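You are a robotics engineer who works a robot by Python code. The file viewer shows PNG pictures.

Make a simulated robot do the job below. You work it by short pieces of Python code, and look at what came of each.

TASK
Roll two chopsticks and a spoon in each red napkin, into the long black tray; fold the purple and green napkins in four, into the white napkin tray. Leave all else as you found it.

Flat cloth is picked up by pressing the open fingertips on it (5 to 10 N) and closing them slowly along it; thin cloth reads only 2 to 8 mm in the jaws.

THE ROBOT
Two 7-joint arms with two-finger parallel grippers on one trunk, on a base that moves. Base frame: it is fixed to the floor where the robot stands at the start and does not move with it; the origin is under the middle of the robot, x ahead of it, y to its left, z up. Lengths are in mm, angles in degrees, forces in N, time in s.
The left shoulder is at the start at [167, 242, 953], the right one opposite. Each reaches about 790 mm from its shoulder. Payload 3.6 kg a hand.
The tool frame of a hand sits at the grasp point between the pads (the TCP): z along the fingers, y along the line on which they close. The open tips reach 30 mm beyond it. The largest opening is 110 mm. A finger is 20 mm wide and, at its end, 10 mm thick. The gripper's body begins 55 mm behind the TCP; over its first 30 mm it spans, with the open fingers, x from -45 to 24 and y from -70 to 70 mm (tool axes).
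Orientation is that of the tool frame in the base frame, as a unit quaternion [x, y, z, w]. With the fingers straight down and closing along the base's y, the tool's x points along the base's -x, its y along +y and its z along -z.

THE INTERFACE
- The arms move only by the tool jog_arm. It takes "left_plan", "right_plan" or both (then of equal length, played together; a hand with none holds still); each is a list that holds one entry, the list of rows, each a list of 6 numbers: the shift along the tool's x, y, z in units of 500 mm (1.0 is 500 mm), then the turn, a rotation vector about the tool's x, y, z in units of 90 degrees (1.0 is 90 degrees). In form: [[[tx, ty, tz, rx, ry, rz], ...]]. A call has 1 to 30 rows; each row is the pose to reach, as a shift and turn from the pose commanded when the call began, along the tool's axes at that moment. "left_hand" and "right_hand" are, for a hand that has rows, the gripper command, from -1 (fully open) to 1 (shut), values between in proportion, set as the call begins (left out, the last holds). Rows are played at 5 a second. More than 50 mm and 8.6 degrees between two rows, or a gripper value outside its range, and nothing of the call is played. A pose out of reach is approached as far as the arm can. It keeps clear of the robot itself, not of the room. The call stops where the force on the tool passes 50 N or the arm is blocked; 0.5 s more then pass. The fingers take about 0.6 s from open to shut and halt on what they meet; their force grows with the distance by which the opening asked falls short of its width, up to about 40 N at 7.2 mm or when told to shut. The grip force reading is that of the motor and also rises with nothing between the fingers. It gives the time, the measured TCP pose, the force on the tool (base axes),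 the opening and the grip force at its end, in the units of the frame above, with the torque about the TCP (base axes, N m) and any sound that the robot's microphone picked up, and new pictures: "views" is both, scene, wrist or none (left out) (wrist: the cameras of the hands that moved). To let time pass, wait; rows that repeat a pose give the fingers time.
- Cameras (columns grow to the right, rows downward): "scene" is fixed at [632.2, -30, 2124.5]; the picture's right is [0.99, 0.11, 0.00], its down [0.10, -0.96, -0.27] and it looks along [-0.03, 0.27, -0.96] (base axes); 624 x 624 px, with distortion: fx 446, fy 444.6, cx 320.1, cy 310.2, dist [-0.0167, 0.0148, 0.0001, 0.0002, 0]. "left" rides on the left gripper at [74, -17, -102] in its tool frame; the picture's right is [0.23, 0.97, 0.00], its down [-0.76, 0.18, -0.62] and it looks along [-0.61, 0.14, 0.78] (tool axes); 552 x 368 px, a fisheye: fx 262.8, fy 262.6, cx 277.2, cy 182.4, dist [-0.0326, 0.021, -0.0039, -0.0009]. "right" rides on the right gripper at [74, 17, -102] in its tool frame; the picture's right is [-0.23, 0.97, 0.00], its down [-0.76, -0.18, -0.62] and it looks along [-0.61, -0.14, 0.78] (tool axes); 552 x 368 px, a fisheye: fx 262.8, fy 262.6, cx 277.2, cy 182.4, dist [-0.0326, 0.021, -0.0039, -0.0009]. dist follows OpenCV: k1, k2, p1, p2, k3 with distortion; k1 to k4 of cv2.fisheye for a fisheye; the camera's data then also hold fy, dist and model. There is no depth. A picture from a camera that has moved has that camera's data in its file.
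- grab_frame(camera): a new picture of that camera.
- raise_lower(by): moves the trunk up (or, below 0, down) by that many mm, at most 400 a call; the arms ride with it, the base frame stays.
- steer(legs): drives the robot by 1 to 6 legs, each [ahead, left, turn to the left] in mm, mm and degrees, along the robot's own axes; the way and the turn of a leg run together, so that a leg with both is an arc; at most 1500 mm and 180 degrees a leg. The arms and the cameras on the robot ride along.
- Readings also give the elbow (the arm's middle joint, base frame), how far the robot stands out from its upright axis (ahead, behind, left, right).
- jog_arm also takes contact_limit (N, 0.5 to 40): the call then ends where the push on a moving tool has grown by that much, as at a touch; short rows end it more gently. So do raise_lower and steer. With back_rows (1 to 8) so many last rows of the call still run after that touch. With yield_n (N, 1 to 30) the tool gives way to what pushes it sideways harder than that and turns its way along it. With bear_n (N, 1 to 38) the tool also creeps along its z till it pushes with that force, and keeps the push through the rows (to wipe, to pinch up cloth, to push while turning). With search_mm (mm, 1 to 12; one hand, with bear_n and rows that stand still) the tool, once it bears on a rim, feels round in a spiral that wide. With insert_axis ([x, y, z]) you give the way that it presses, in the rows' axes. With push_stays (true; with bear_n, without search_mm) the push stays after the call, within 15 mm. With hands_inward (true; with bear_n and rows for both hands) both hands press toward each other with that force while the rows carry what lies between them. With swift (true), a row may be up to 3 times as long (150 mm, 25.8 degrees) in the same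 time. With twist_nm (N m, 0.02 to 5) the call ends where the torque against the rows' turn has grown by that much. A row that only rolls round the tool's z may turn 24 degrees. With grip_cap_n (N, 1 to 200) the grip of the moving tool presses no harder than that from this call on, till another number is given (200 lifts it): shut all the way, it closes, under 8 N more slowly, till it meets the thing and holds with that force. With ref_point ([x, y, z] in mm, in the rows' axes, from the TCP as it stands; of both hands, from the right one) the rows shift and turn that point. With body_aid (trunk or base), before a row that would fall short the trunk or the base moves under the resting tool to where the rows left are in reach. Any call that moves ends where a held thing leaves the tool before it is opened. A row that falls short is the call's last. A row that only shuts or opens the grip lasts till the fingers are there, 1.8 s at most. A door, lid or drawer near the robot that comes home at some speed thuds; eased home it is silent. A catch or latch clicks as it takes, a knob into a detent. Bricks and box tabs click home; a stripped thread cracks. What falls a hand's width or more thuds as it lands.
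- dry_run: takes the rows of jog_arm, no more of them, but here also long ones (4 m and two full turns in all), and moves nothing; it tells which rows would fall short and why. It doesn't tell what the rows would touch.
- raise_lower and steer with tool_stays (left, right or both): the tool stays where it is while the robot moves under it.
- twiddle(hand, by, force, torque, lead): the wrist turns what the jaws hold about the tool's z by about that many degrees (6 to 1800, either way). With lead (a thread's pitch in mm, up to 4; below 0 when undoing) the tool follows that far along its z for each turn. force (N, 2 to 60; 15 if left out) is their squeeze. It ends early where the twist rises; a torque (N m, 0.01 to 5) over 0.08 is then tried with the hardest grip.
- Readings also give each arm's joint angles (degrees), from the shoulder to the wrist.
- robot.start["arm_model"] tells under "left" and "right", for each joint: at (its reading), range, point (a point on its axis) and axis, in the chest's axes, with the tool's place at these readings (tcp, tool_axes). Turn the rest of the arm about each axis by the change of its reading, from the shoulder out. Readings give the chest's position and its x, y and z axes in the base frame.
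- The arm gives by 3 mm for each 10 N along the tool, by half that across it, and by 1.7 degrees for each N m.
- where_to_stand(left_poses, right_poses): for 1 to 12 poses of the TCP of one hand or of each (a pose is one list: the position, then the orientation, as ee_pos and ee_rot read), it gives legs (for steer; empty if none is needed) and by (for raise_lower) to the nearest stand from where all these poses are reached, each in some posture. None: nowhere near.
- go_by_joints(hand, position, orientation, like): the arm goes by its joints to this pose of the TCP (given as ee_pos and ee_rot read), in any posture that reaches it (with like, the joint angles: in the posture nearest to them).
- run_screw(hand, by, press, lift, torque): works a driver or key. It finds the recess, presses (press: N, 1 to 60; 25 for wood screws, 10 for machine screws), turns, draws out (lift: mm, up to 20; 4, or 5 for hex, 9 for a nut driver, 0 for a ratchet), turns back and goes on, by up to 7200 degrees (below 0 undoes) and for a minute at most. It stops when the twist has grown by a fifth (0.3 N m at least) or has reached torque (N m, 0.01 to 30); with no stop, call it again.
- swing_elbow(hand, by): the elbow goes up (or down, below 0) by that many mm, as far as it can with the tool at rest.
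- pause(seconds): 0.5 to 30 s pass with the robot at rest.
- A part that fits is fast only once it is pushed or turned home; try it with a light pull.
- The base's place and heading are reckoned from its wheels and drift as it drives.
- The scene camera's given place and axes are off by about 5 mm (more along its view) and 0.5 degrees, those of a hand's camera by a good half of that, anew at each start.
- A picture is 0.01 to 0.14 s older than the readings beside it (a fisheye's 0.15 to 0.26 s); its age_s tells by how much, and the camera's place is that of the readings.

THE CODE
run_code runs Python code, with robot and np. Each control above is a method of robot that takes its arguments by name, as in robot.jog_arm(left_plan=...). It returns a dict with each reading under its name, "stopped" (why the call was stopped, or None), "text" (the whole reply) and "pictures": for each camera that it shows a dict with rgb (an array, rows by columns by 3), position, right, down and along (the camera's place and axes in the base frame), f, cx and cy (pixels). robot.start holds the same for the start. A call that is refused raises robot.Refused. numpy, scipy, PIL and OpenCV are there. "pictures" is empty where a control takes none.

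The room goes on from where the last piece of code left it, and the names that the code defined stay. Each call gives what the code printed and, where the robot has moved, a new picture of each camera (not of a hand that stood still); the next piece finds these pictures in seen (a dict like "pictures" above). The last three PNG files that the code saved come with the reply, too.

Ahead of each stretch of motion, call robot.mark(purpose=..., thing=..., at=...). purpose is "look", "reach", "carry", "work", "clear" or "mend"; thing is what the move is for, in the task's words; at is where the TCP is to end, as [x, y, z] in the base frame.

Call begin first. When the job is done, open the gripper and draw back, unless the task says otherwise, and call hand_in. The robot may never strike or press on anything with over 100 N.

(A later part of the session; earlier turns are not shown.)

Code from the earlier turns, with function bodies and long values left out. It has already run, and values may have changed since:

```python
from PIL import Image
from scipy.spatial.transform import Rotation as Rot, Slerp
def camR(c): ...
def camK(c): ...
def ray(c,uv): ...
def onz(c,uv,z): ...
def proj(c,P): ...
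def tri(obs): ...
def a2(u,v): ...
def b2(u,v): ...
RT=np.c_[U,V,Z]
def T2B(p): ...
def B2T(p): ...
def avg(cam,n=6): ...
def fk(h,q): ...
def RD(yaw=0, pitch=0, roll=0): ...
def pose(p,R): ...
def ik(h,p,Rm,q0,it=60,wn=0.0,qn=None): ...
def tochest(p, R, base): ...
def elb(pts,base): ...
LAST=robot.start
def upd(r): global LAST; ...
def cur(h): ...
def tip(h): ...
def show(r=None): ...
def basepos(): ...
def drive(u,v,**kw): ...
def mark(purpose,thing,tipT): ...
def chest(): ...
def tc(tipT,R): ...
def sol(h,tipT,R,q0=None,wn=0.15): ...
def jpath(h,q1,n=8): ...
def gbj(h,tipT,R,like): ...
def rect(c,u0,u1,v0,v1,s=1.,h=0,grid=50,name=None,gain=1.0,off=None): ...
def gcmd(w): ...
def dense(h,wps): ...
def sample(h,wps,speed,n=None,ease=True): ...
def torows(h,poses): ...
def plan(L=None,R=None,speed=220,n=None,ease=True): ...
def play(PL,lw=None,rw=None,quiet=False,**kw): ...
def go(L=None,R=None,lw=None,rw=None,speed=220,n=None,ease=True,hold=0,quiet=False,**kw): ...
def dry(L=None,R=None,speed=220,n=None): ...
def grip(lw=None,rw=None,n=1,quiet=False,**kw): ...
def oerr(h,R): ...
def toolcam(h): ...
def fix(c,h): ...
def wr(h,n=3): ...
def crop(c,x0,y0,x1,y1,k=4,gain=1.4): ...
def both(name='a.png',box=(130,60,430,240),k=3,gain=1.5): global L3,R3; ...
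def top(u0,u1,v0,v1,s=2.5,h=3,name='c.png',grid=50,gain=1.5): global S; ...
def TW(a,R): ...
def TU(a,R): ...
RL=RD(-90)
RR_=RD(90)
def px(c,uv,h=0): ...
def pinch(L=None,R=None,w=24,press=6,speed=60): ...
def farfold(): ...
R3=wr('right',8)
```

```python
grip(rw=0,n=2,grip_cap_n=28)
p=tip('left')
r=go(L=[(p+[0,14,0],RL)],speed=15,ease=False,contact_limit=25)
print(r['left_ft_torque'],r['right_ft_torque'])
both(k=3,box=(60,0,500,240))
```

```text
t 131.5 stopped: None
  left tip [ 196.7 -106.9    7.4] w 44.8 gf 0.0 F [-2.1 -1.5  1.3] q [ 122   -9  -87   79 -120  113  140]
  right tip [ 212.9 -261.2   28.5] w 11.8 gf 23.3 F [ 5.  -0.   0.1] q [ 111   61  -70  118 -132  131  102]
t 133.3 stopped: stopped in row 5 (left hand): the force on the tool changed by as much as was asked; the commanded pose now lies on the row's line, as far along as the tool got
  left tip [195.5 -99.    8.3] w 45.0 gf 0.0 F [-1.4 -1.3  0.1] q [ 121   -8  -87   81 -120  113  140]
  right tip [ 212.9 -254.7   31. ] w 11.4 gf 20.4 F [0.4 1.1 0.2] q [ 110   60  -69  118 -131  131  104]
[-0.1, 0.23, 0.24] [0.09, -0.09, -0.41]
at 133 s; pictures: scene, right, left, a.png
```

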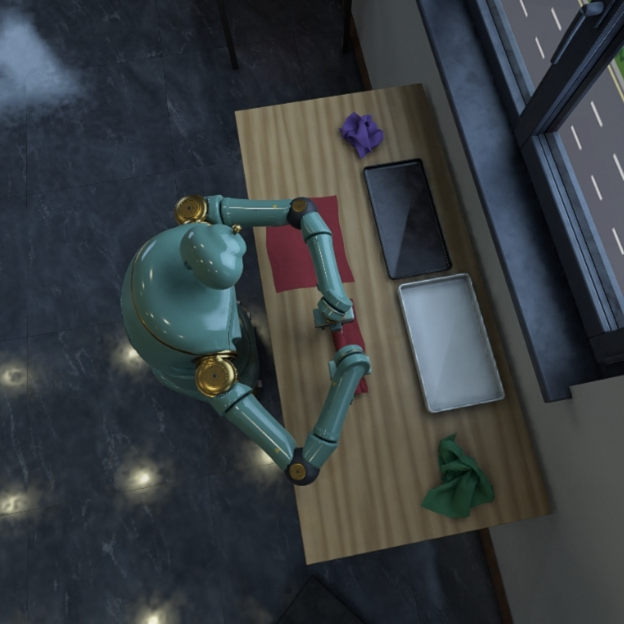

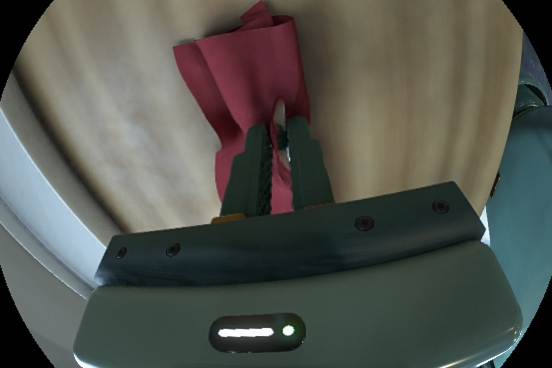

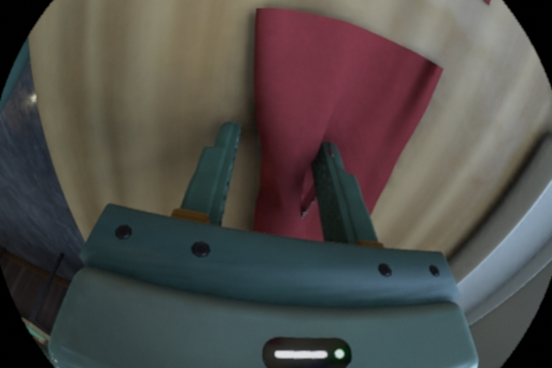

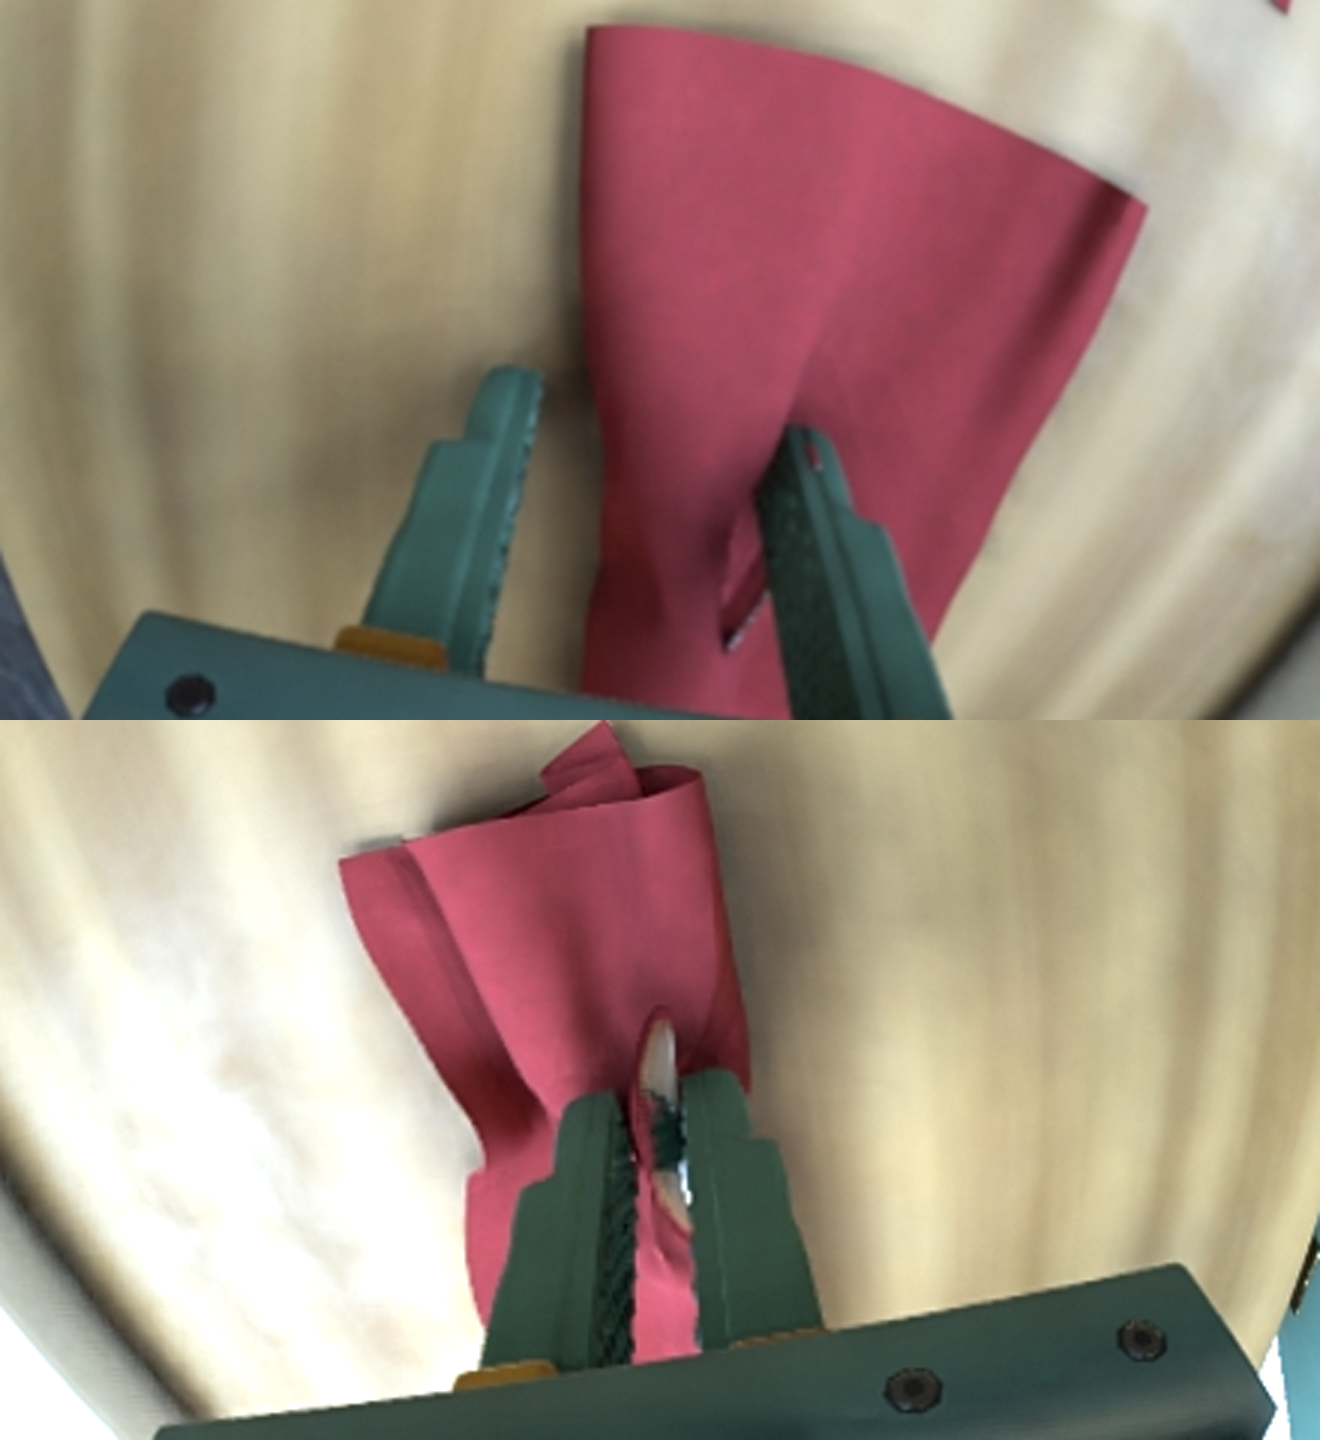

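```python
p=tip('left')
r=go(L=[(p+[0,7,1],TU(-3,RL)),(p+[0,11,4],TU(-30,RL))],speed=40,n=10,hold=1)
print(r['left_ft_torque'],r['right_ft_torque'])
both(k=3,box=(60,0,500,240))
```

```text
t 138.1 stopped: None
  left tip [193.5 -95.4  11.2] w 44.9 gf 0.1 F [ -1.9 -32.2  -0.7] q [ 104   10  -73  103 -124   92  150]
  right tip [ 213.7 -247.2   31.9] w 11.4 gf 23.6 F [ 2.3 30.8  2.7] q [ 109   60  -68  118 -130  130  105]
[0.14, 0.41, -0.31] [0.81, 0.01, -0.61]
at 138 s; pictures: scene, right, left, a.png
```

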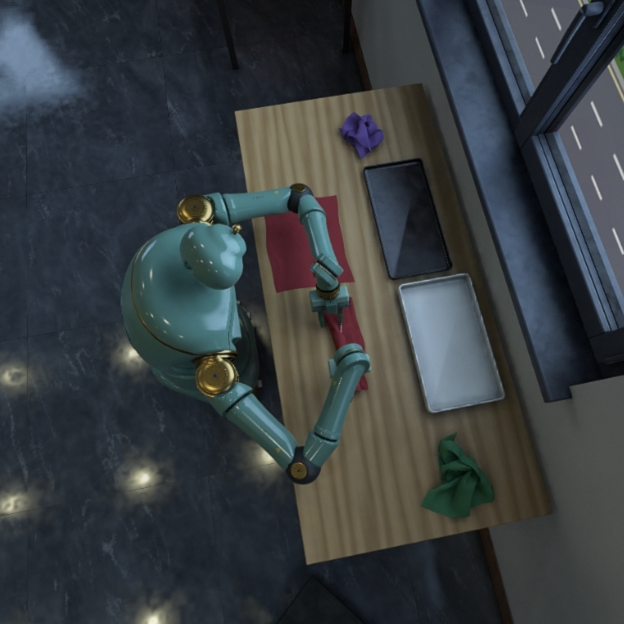

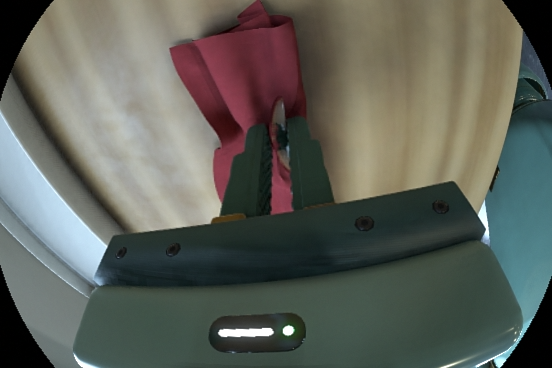

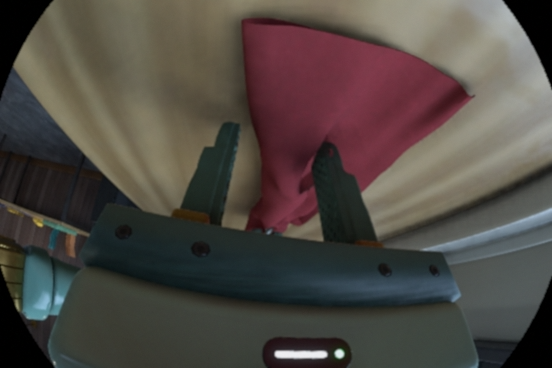

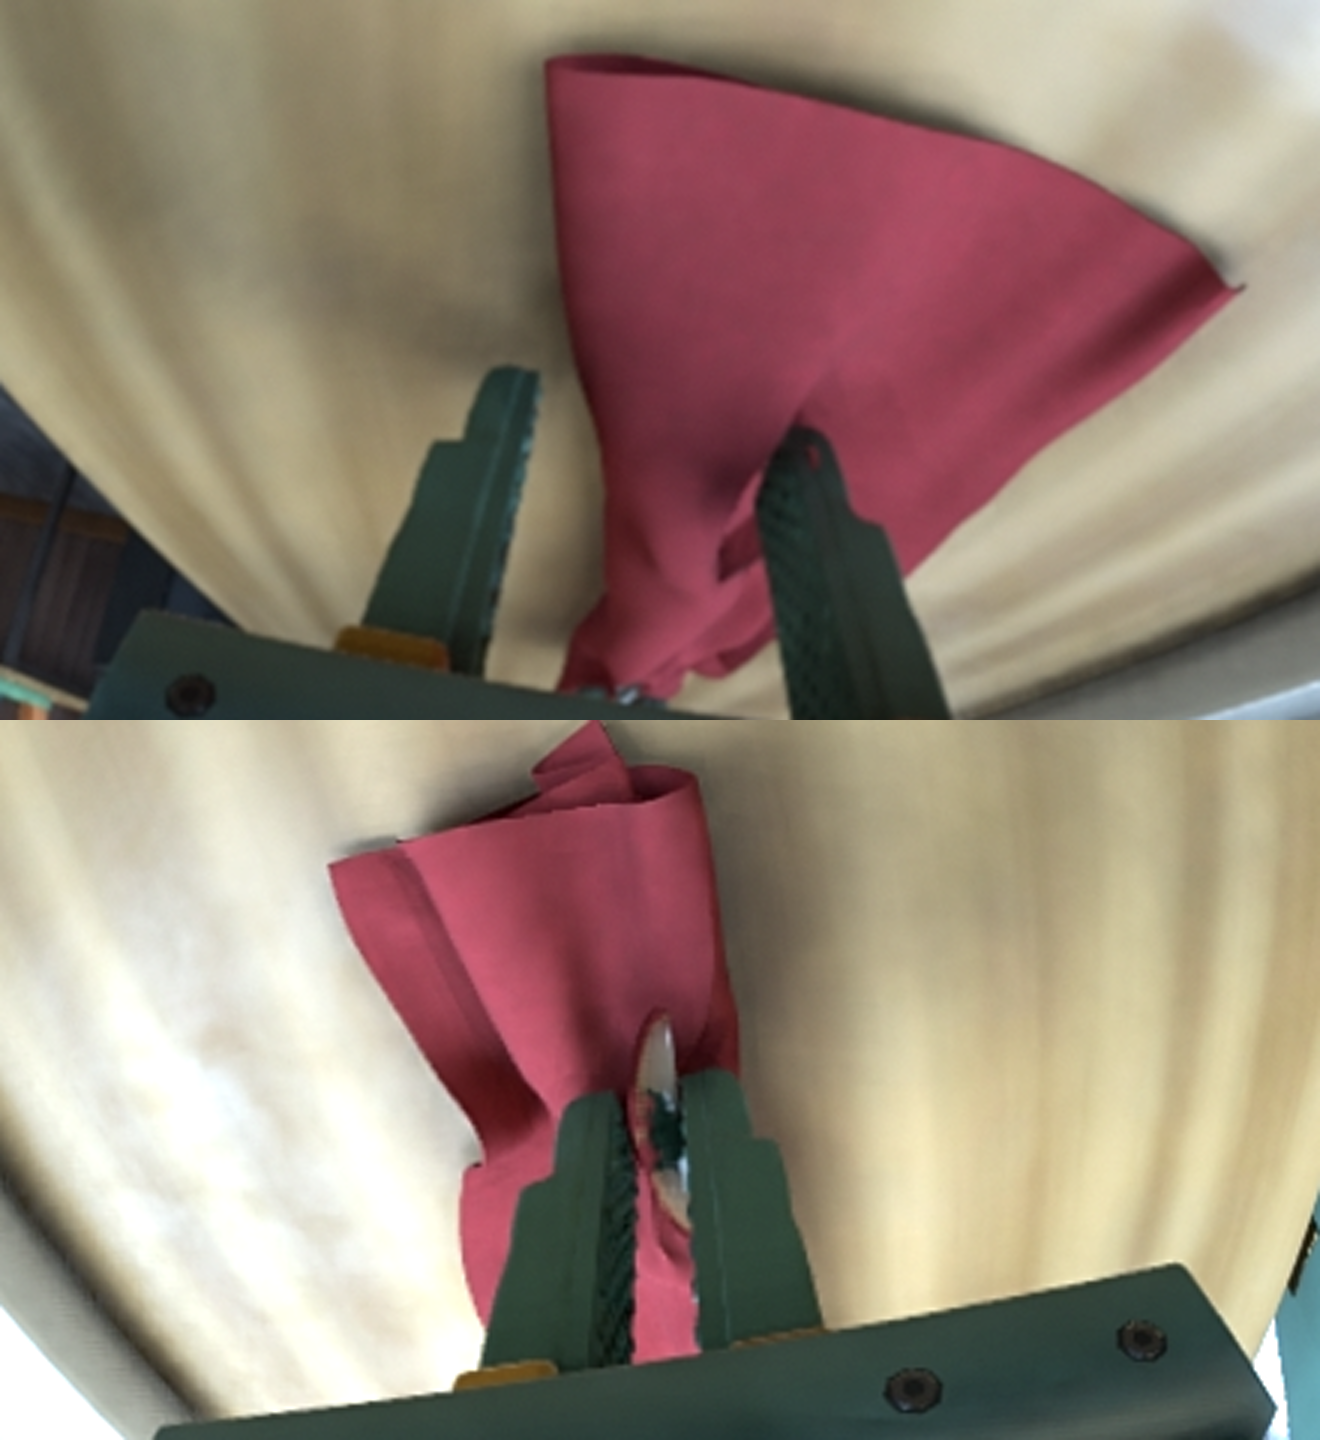

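```python
p,R=tip('left'),cur('left')[1]
pinT=np.array([10,27,-8.])   # from the tip centre, tool axes
pin=p+RT.T@R.apply(pinT);print(pin)
def about(pin,Rn): return (pin-RT.T@Rn.apply(pinT),Rn)
def YZ(a,R): return Rot.from_euler('z',a,degrees=True)*R
W=[about(pin+[0,-12,0],R)]+[about(pin+[0,-13,1],YZ(a,R)) for a in (10,20,30)]
dry(L=W)
r=go(L=W,speed=40,n=12,hold=1)
print(r['left_ft_torque'],r['right_ft_torque'])
both(k=3,box=(60,0,500,240))
```

```text
[220.8 -83.3  13.2]
6 every row is in reach
t 143.4 stopped: None
  left tip [ 205.8 -112.8   14. ] w 45.3 gf 0.2 F [-1.   0.5  2.3] q [  93    1  -64  107 -161  115  172]
  right tip [ 212.6 -254.5   29.7] w 2.1 gf 22.6 F [ 1.9 -0.  -0.7] q [ 110   60  -70  118 -131  131  103]
[-0.07, 0.06, -0.05] [-0.02, -0.04, -0.18]
at 143 s; pictures: scene, right, left, a.png
```

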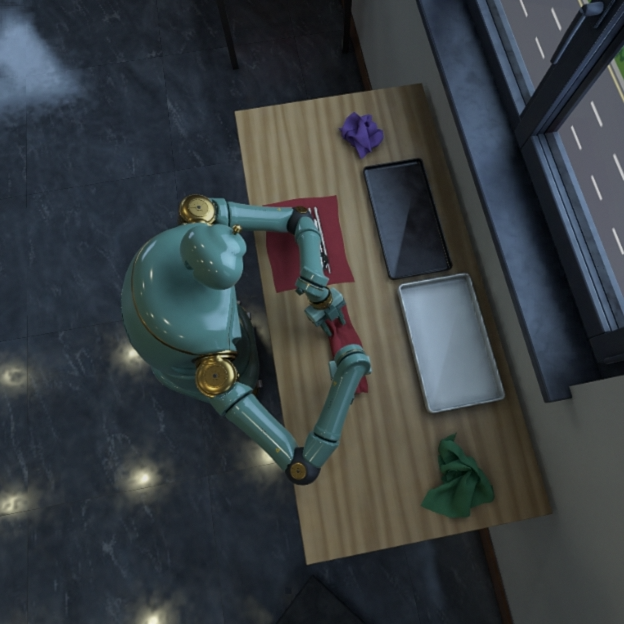

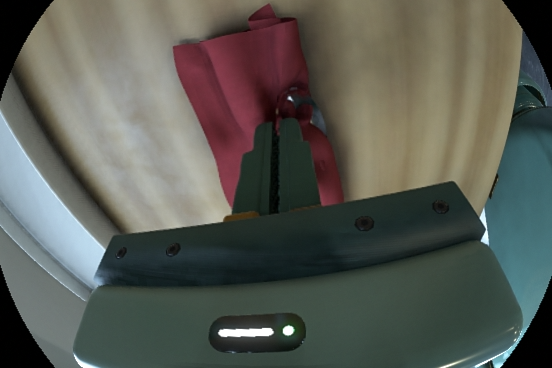

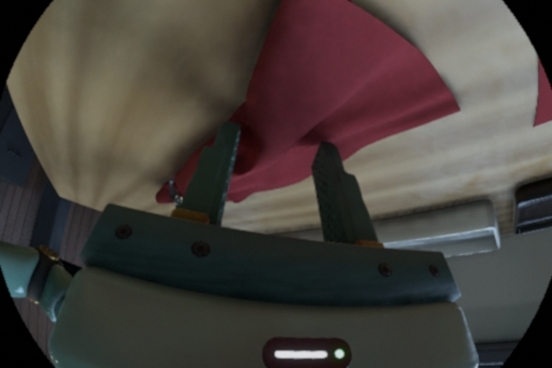

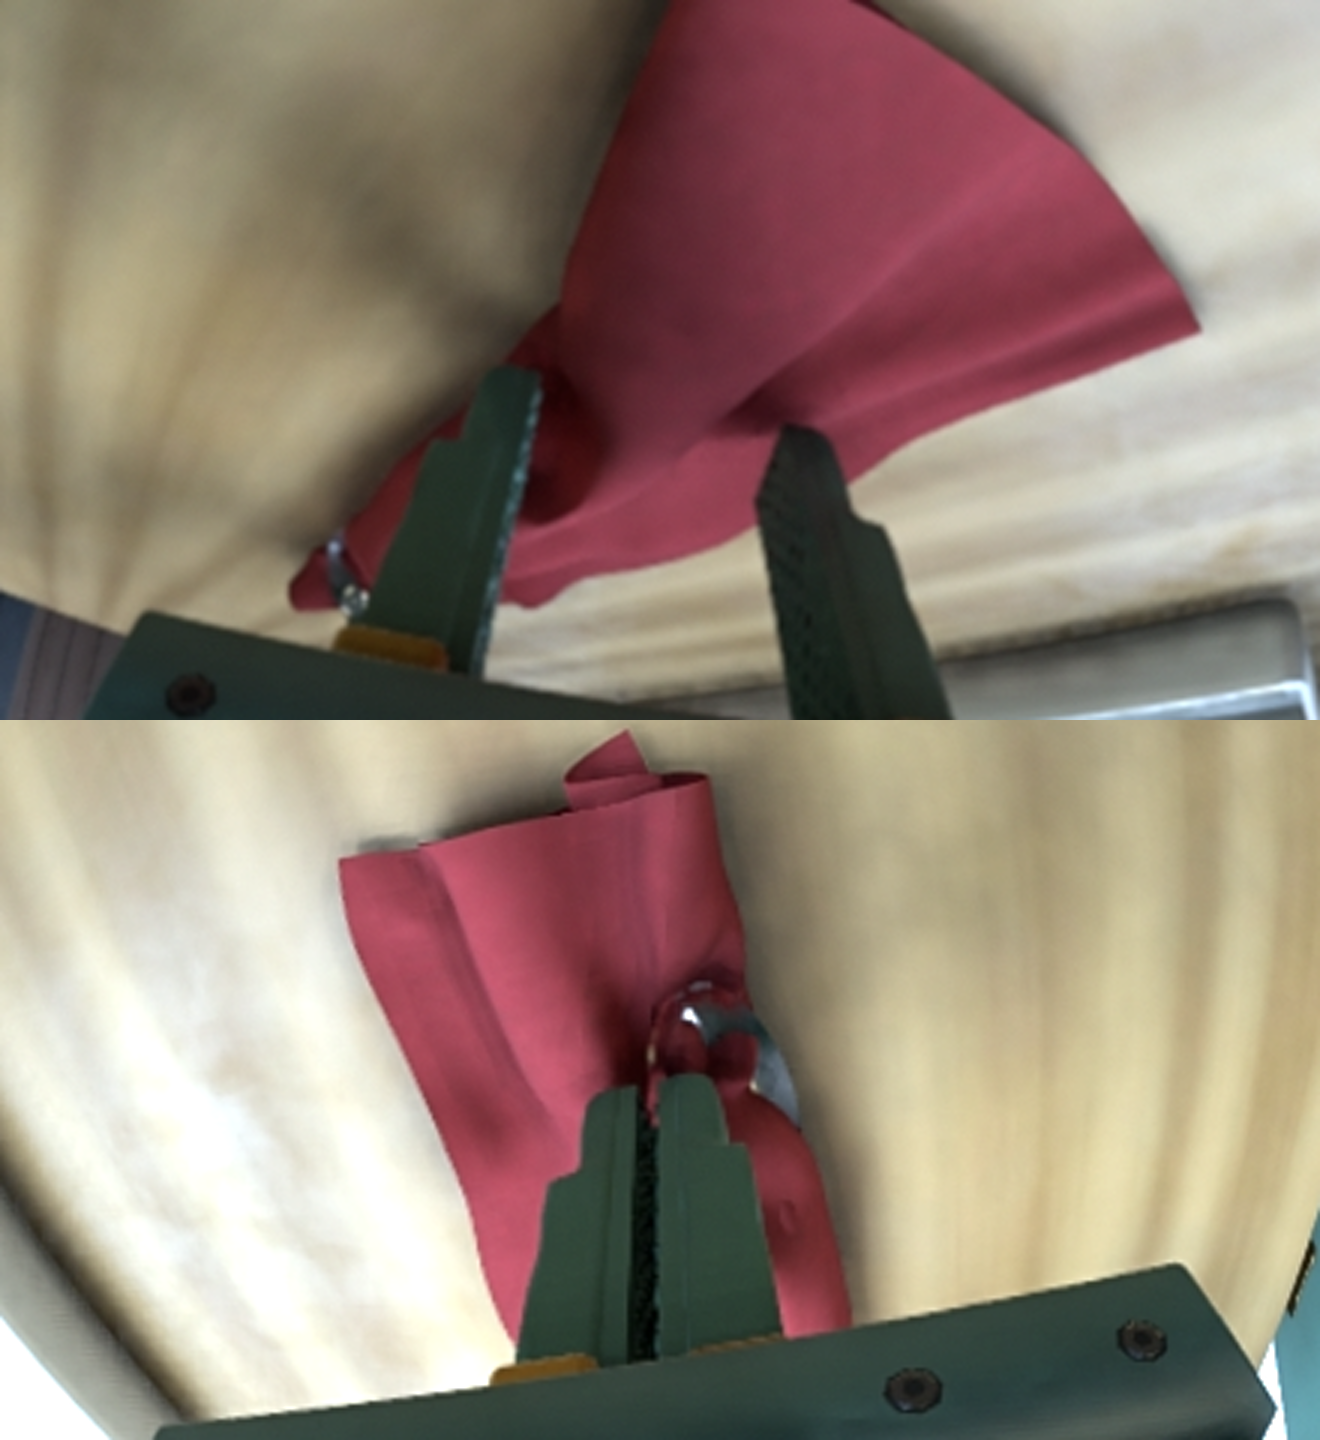

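```python
go(L=[([204,-104,35],YZ(22,TU(-25,RL))),([205,-95,60],RL)],speed=80,hold=1)
R3=wr('right',6);L3=wr('left',3)
Image.fromarray(np.hstack([crop(R3,240,60,360,220,k=7,gain=1.8),crop(L3,180,20,420,260,k=4,gain=1.6)[:, :][np.minimum(np.arange(1120),959)]])).save('a.png')
```

```text
t 147.4 stopped: None
  left tip [206.1 -94.1  59. ] w 45.2 gf 0.0 F [-0.5 -0.3 -0.2] q [ 120   -9  -76   77 -135  131  129]
  right tip [ 212.1 -254.4   30. ] w 2.0 gf 21.9 F [0.5 0.7 0.8] q [ 110   60  -70  118 -131  131  103]
at 147 s; pictures: scene, left, a.png
```

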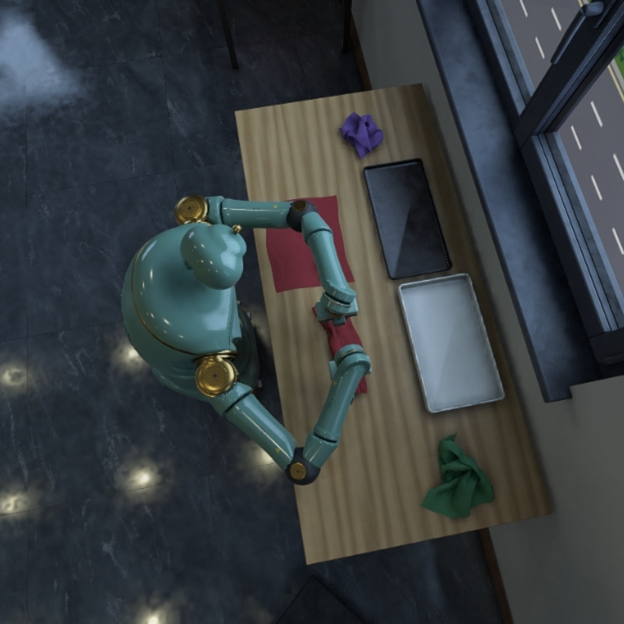

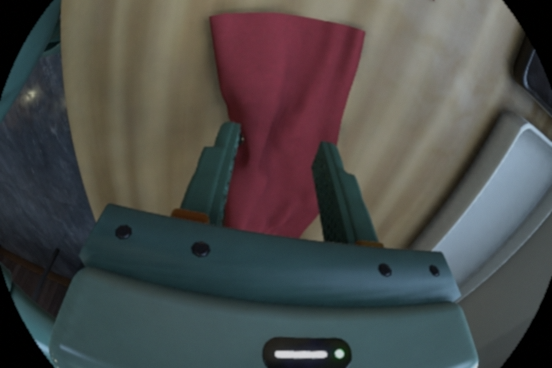

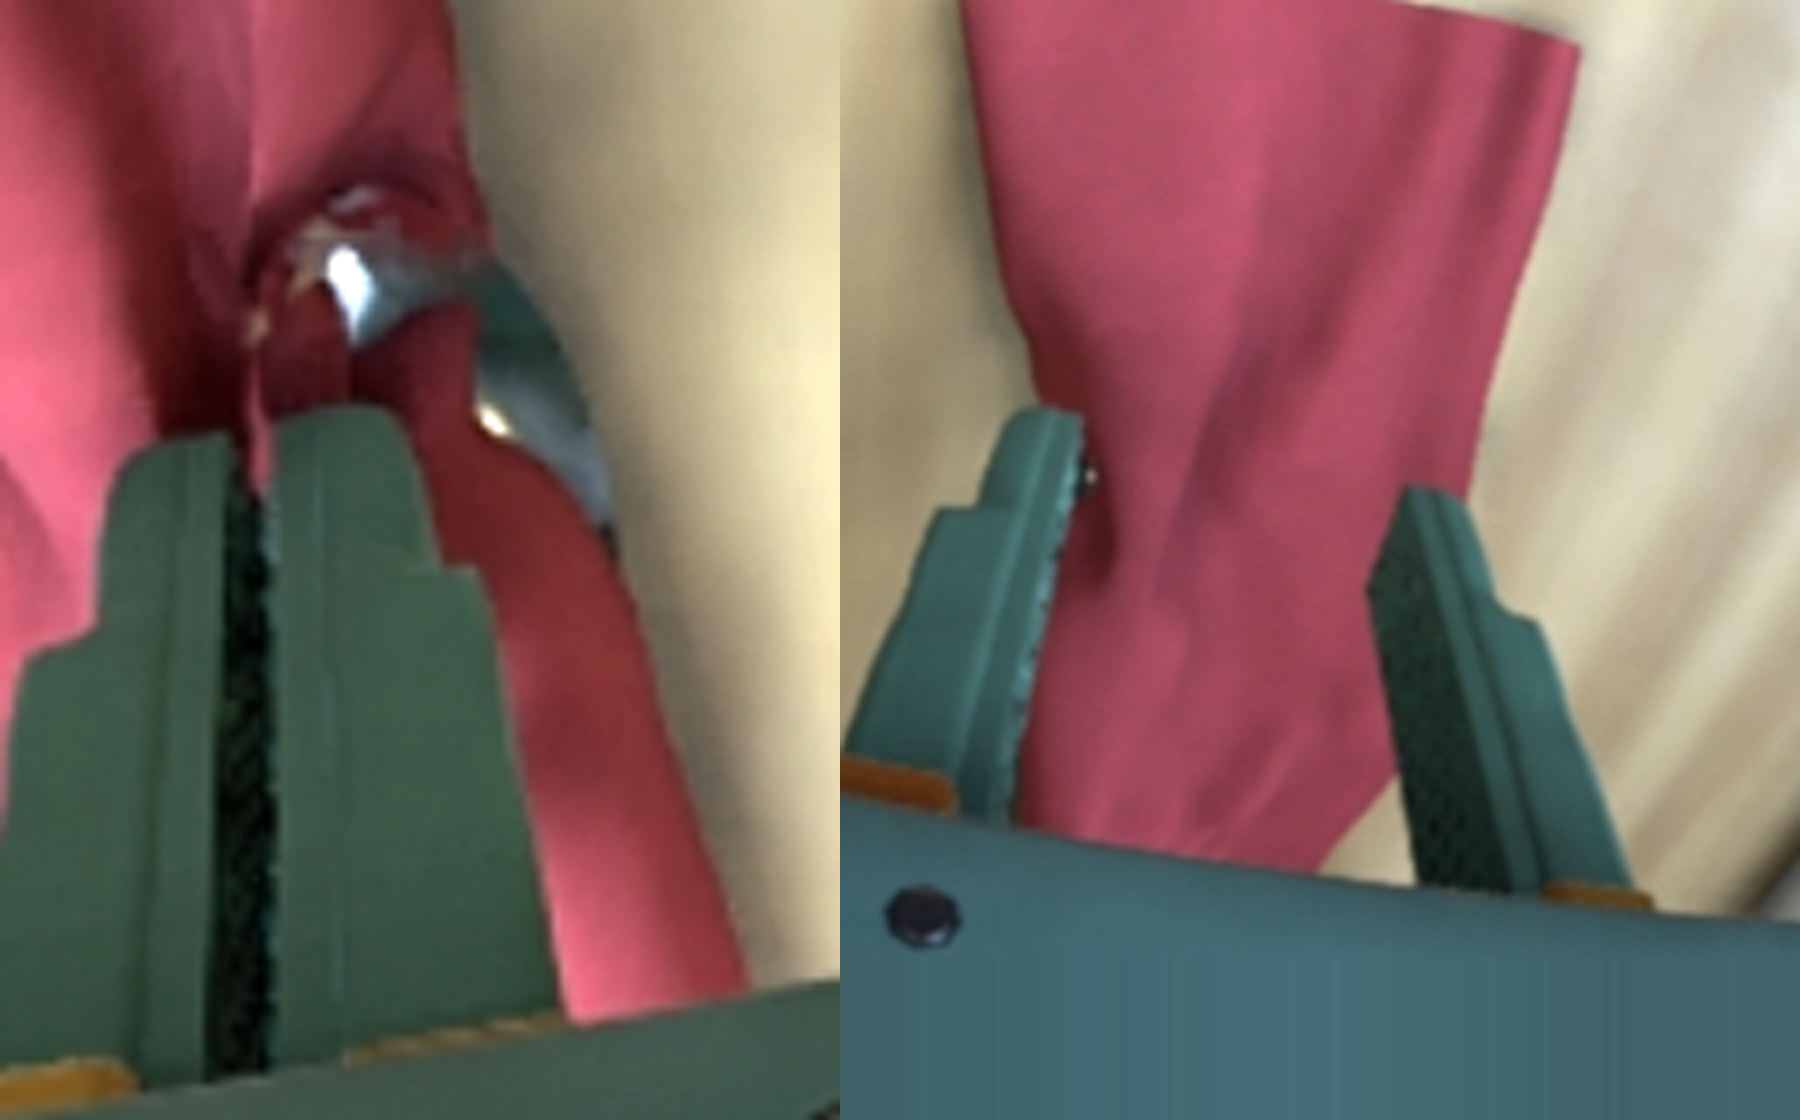

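```python
grip(rw=36,n=2,quiet=True)
go(R=[([208,-254,55],RR_),([196,-250,85],RR_)],speed=80,hold=1)
R3=wr('right',6);L3=wr('left',3)
Image.fromarray(crop(R3,160,0,400,240,k=5,gain=1.6)).save('a.png')
Image.fromarray(crop(L3,160,0,400,240,k=4,gain=1.6)).save('b.png')
```

```text
t 149.6 stopped: None
  left tip [206.1 -94.1  59. ] w 45.2 gf 0.1 F [-1.  -0.1  1.1] q [ 120   -9  -76   77 -135  131  129]
  right tip [ 195.3 -251.3   85.2] w 35.8 gf 0.1 F [-0.4  0.4  0.3] q [ 121   59  -71  118 -130  141   98]
at 150 s; pictures: scene, right, a.png, b.png
```

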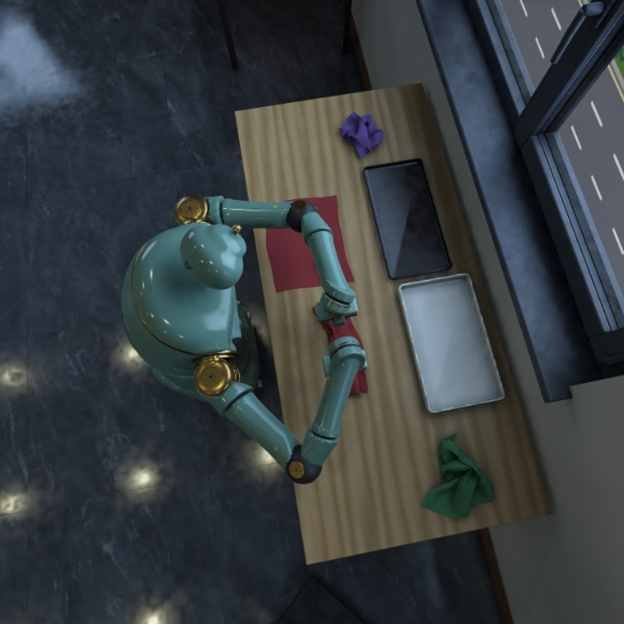

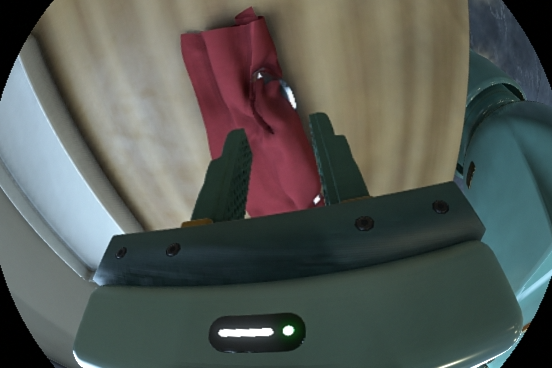

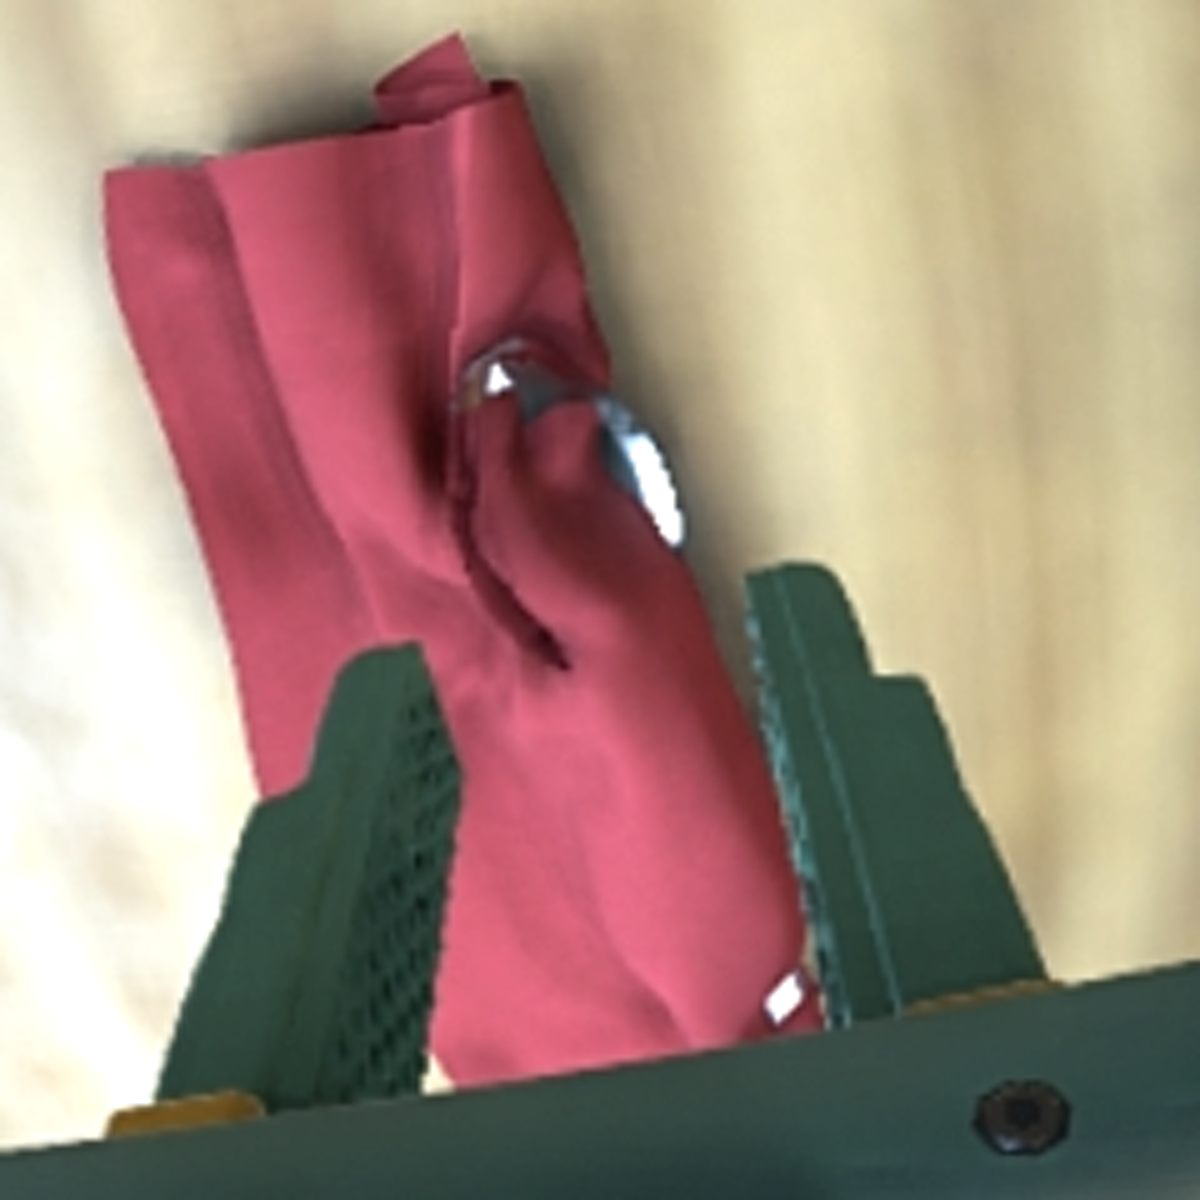

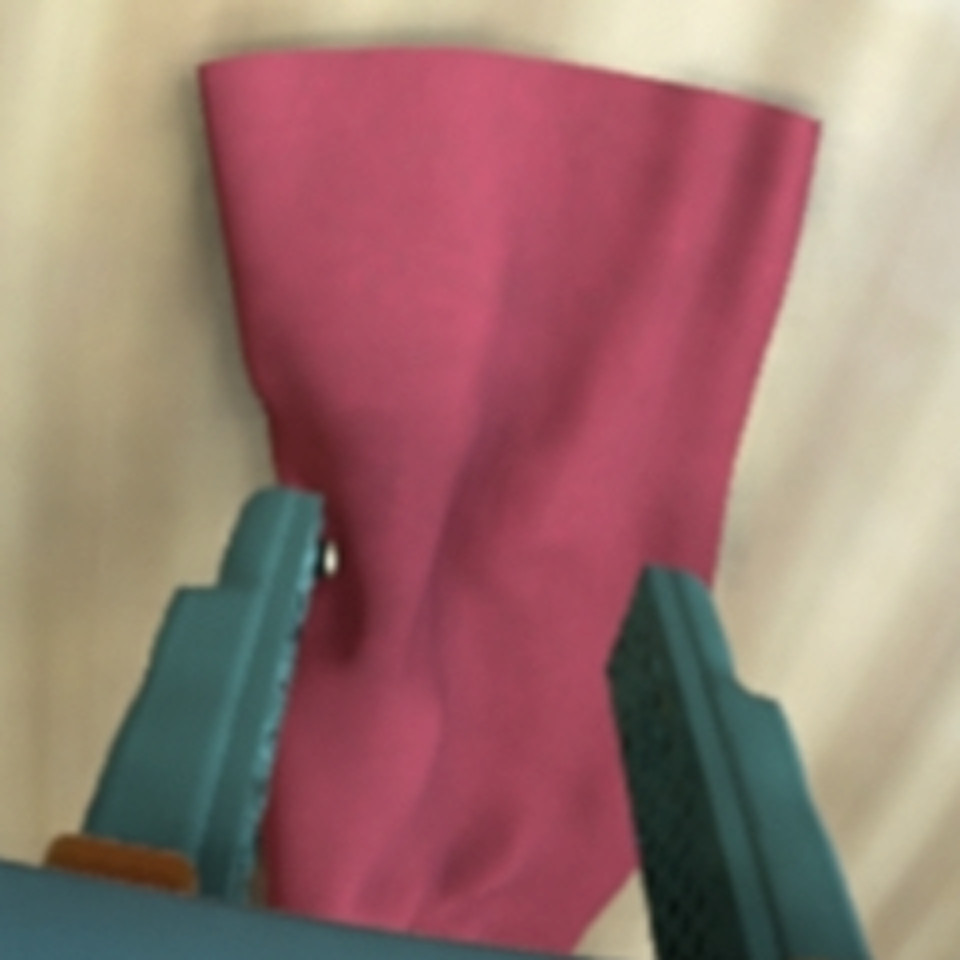

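```python
rect(R3,140,300,-340,-80,5,h=18,grid=20,gain=1.6,name='a.png')
rect(L3,140,300,-200,20,4,h=12,grid=20,gain=1.6,name='b.png')
```

```text
at 150 s; pictures: a.png, b.png
```

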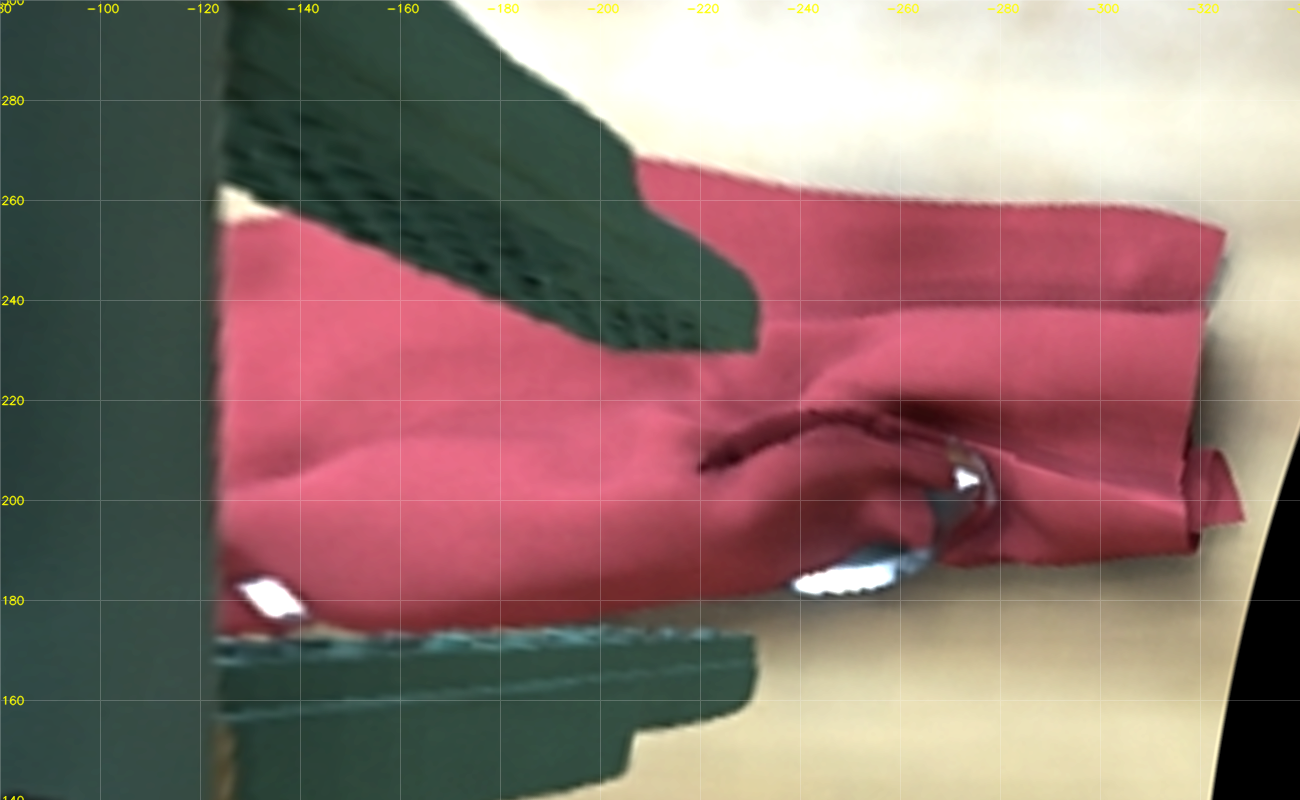

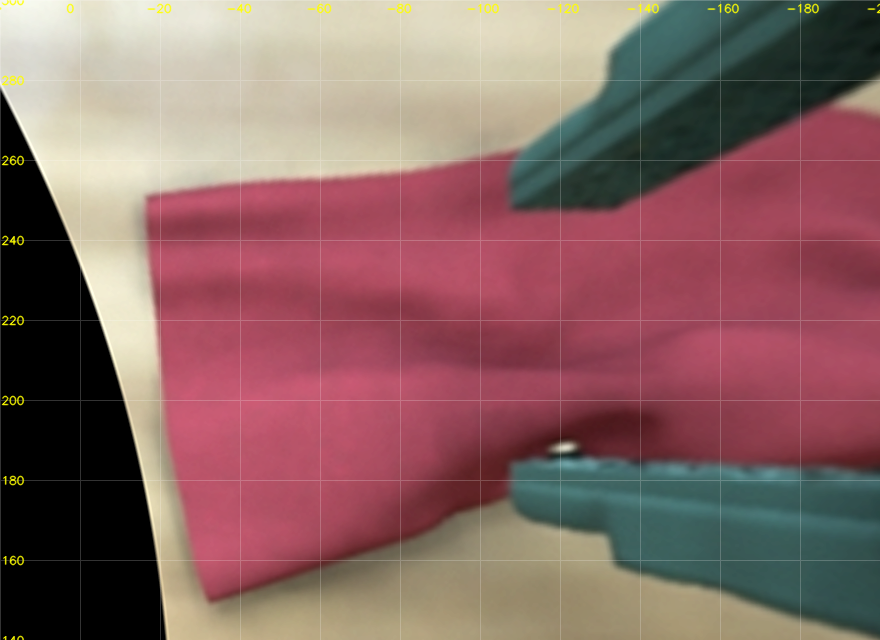

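```python
R0_=RD(0)
Lw=[([225,-50,55],RL),([237,-34,24],RL)]
Rw=[([230,-290,70],RD(45)),([250,-304,28],RD(2))]
dry(Lw,Rw)
mark('mend','red napkin',[250,-304,2])
go(Lw,Rw,lw=24,rw=24,speed=120,hold=1)
L3=wr('left');R3=wr('right')
Image.fromarray(np.hstack([rect(L3,160,300,-120,20,4,h=3,grid=20,gain=1.5),rect(R3,160,300,-360,-220,4,h=3,grid=20,gain=1.5)])).save('b.png')
```

```text
12 every row is in reach
t 152.5 stopped: None
  left tip [236.6 -33.9  24.7] w 23.6 gf 0.1 F [ 0.1 -0.8  0.2] q [ 116    2  -78   85 -136  128  127]
  right tip [ 251.8 -303.6   27.6] w 24.1 gf 0.0 F [ 0.  -0.2  0.3] q [ 104   60  -63  107 -144  140  171]
at 153 s; pictures: scene, right, left, b.png
```

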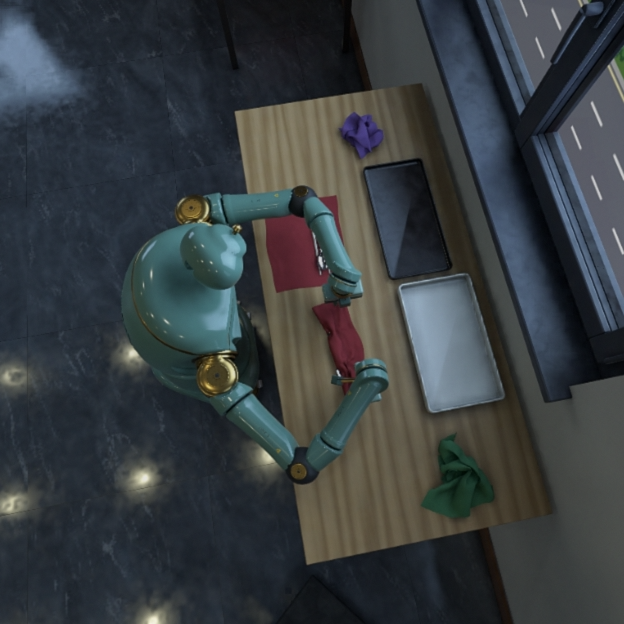

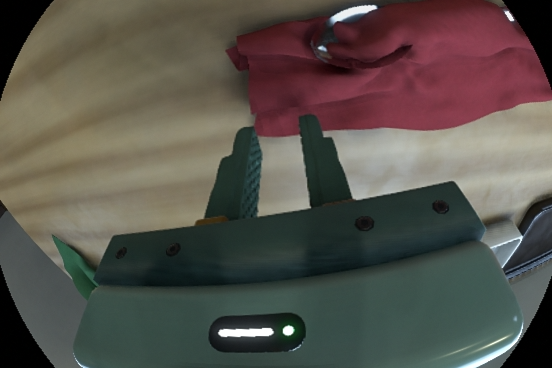

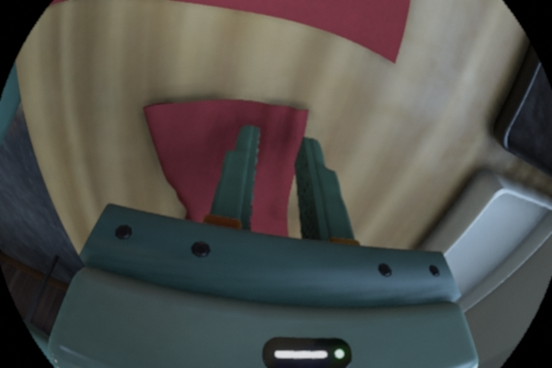

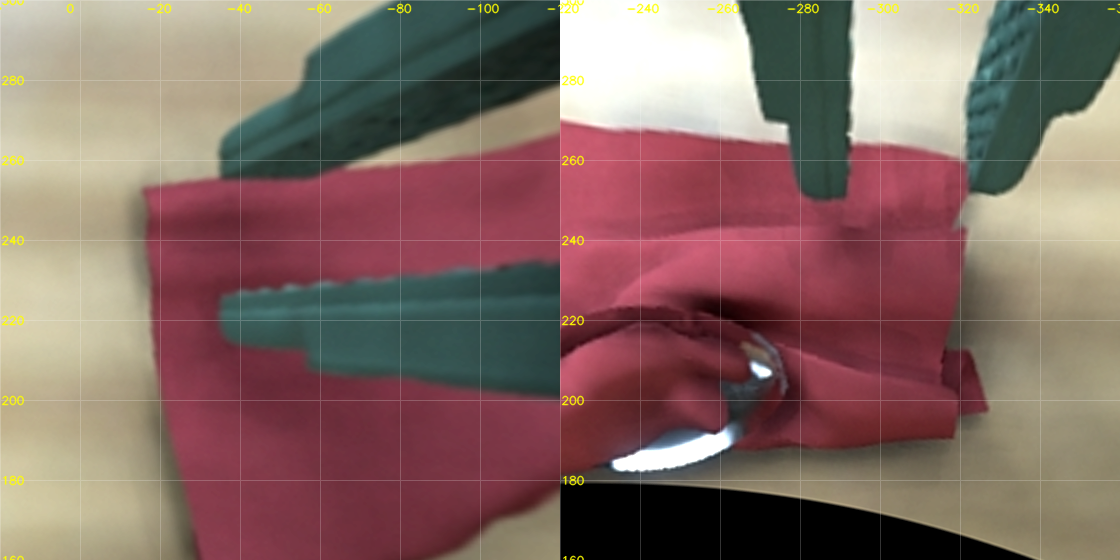

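```python
pinch(([236.5,-30,2],RL),([254,-303,2],RD(4)))
a=tip('left');b=tip('right')
if LAST['left_width']>0.5 and LAST['right_width']>0.5:
    Lw=[([230,a[1],25],RL),([205,a[1],55],RL)]
    Rw=[([248,b[1],25],RD(12)),([222,b[1]-1,52],RD(28))]
    dry(Lw,Rw)
    go(Lw,Rw,lw=0,rw=0,speed=50,grip_cap_n=20,hold=1)
both(k=3,box=(100,0,540,240));top(60,360,-420,40)
```

```text
t 156.7 stopped: None
  left tip [235.3 -30.5   1.1] w 1.9 gf 16.6 F [ 0.4 -1.3  5.8] q [ 113    2  -79   86 -137  126  128]
  right tip [ 253.3 -301.7    1.9] w 2.2 gf 9.3 F [-0.8 -1.3  7.9] q [ 100   60  -62  108 -144  136  172]
5 every row is in reach
t 158.7 stopped: None
  left tip [205.8 -32.   51.4] w 1.6 gf 20.8 F [-0.3 -2.6  0.2] q [ 118    3  -76   91 -134  131  130]
  right tip [ 221.5 -304.4   48.4] w 2.3 gf 19.0 F [ 0.1  2.9 -0.5] q [ 110   64  -66  113 -138  141  148]
at 159 s; pictures: scene, right, left, a.png, c.png
```

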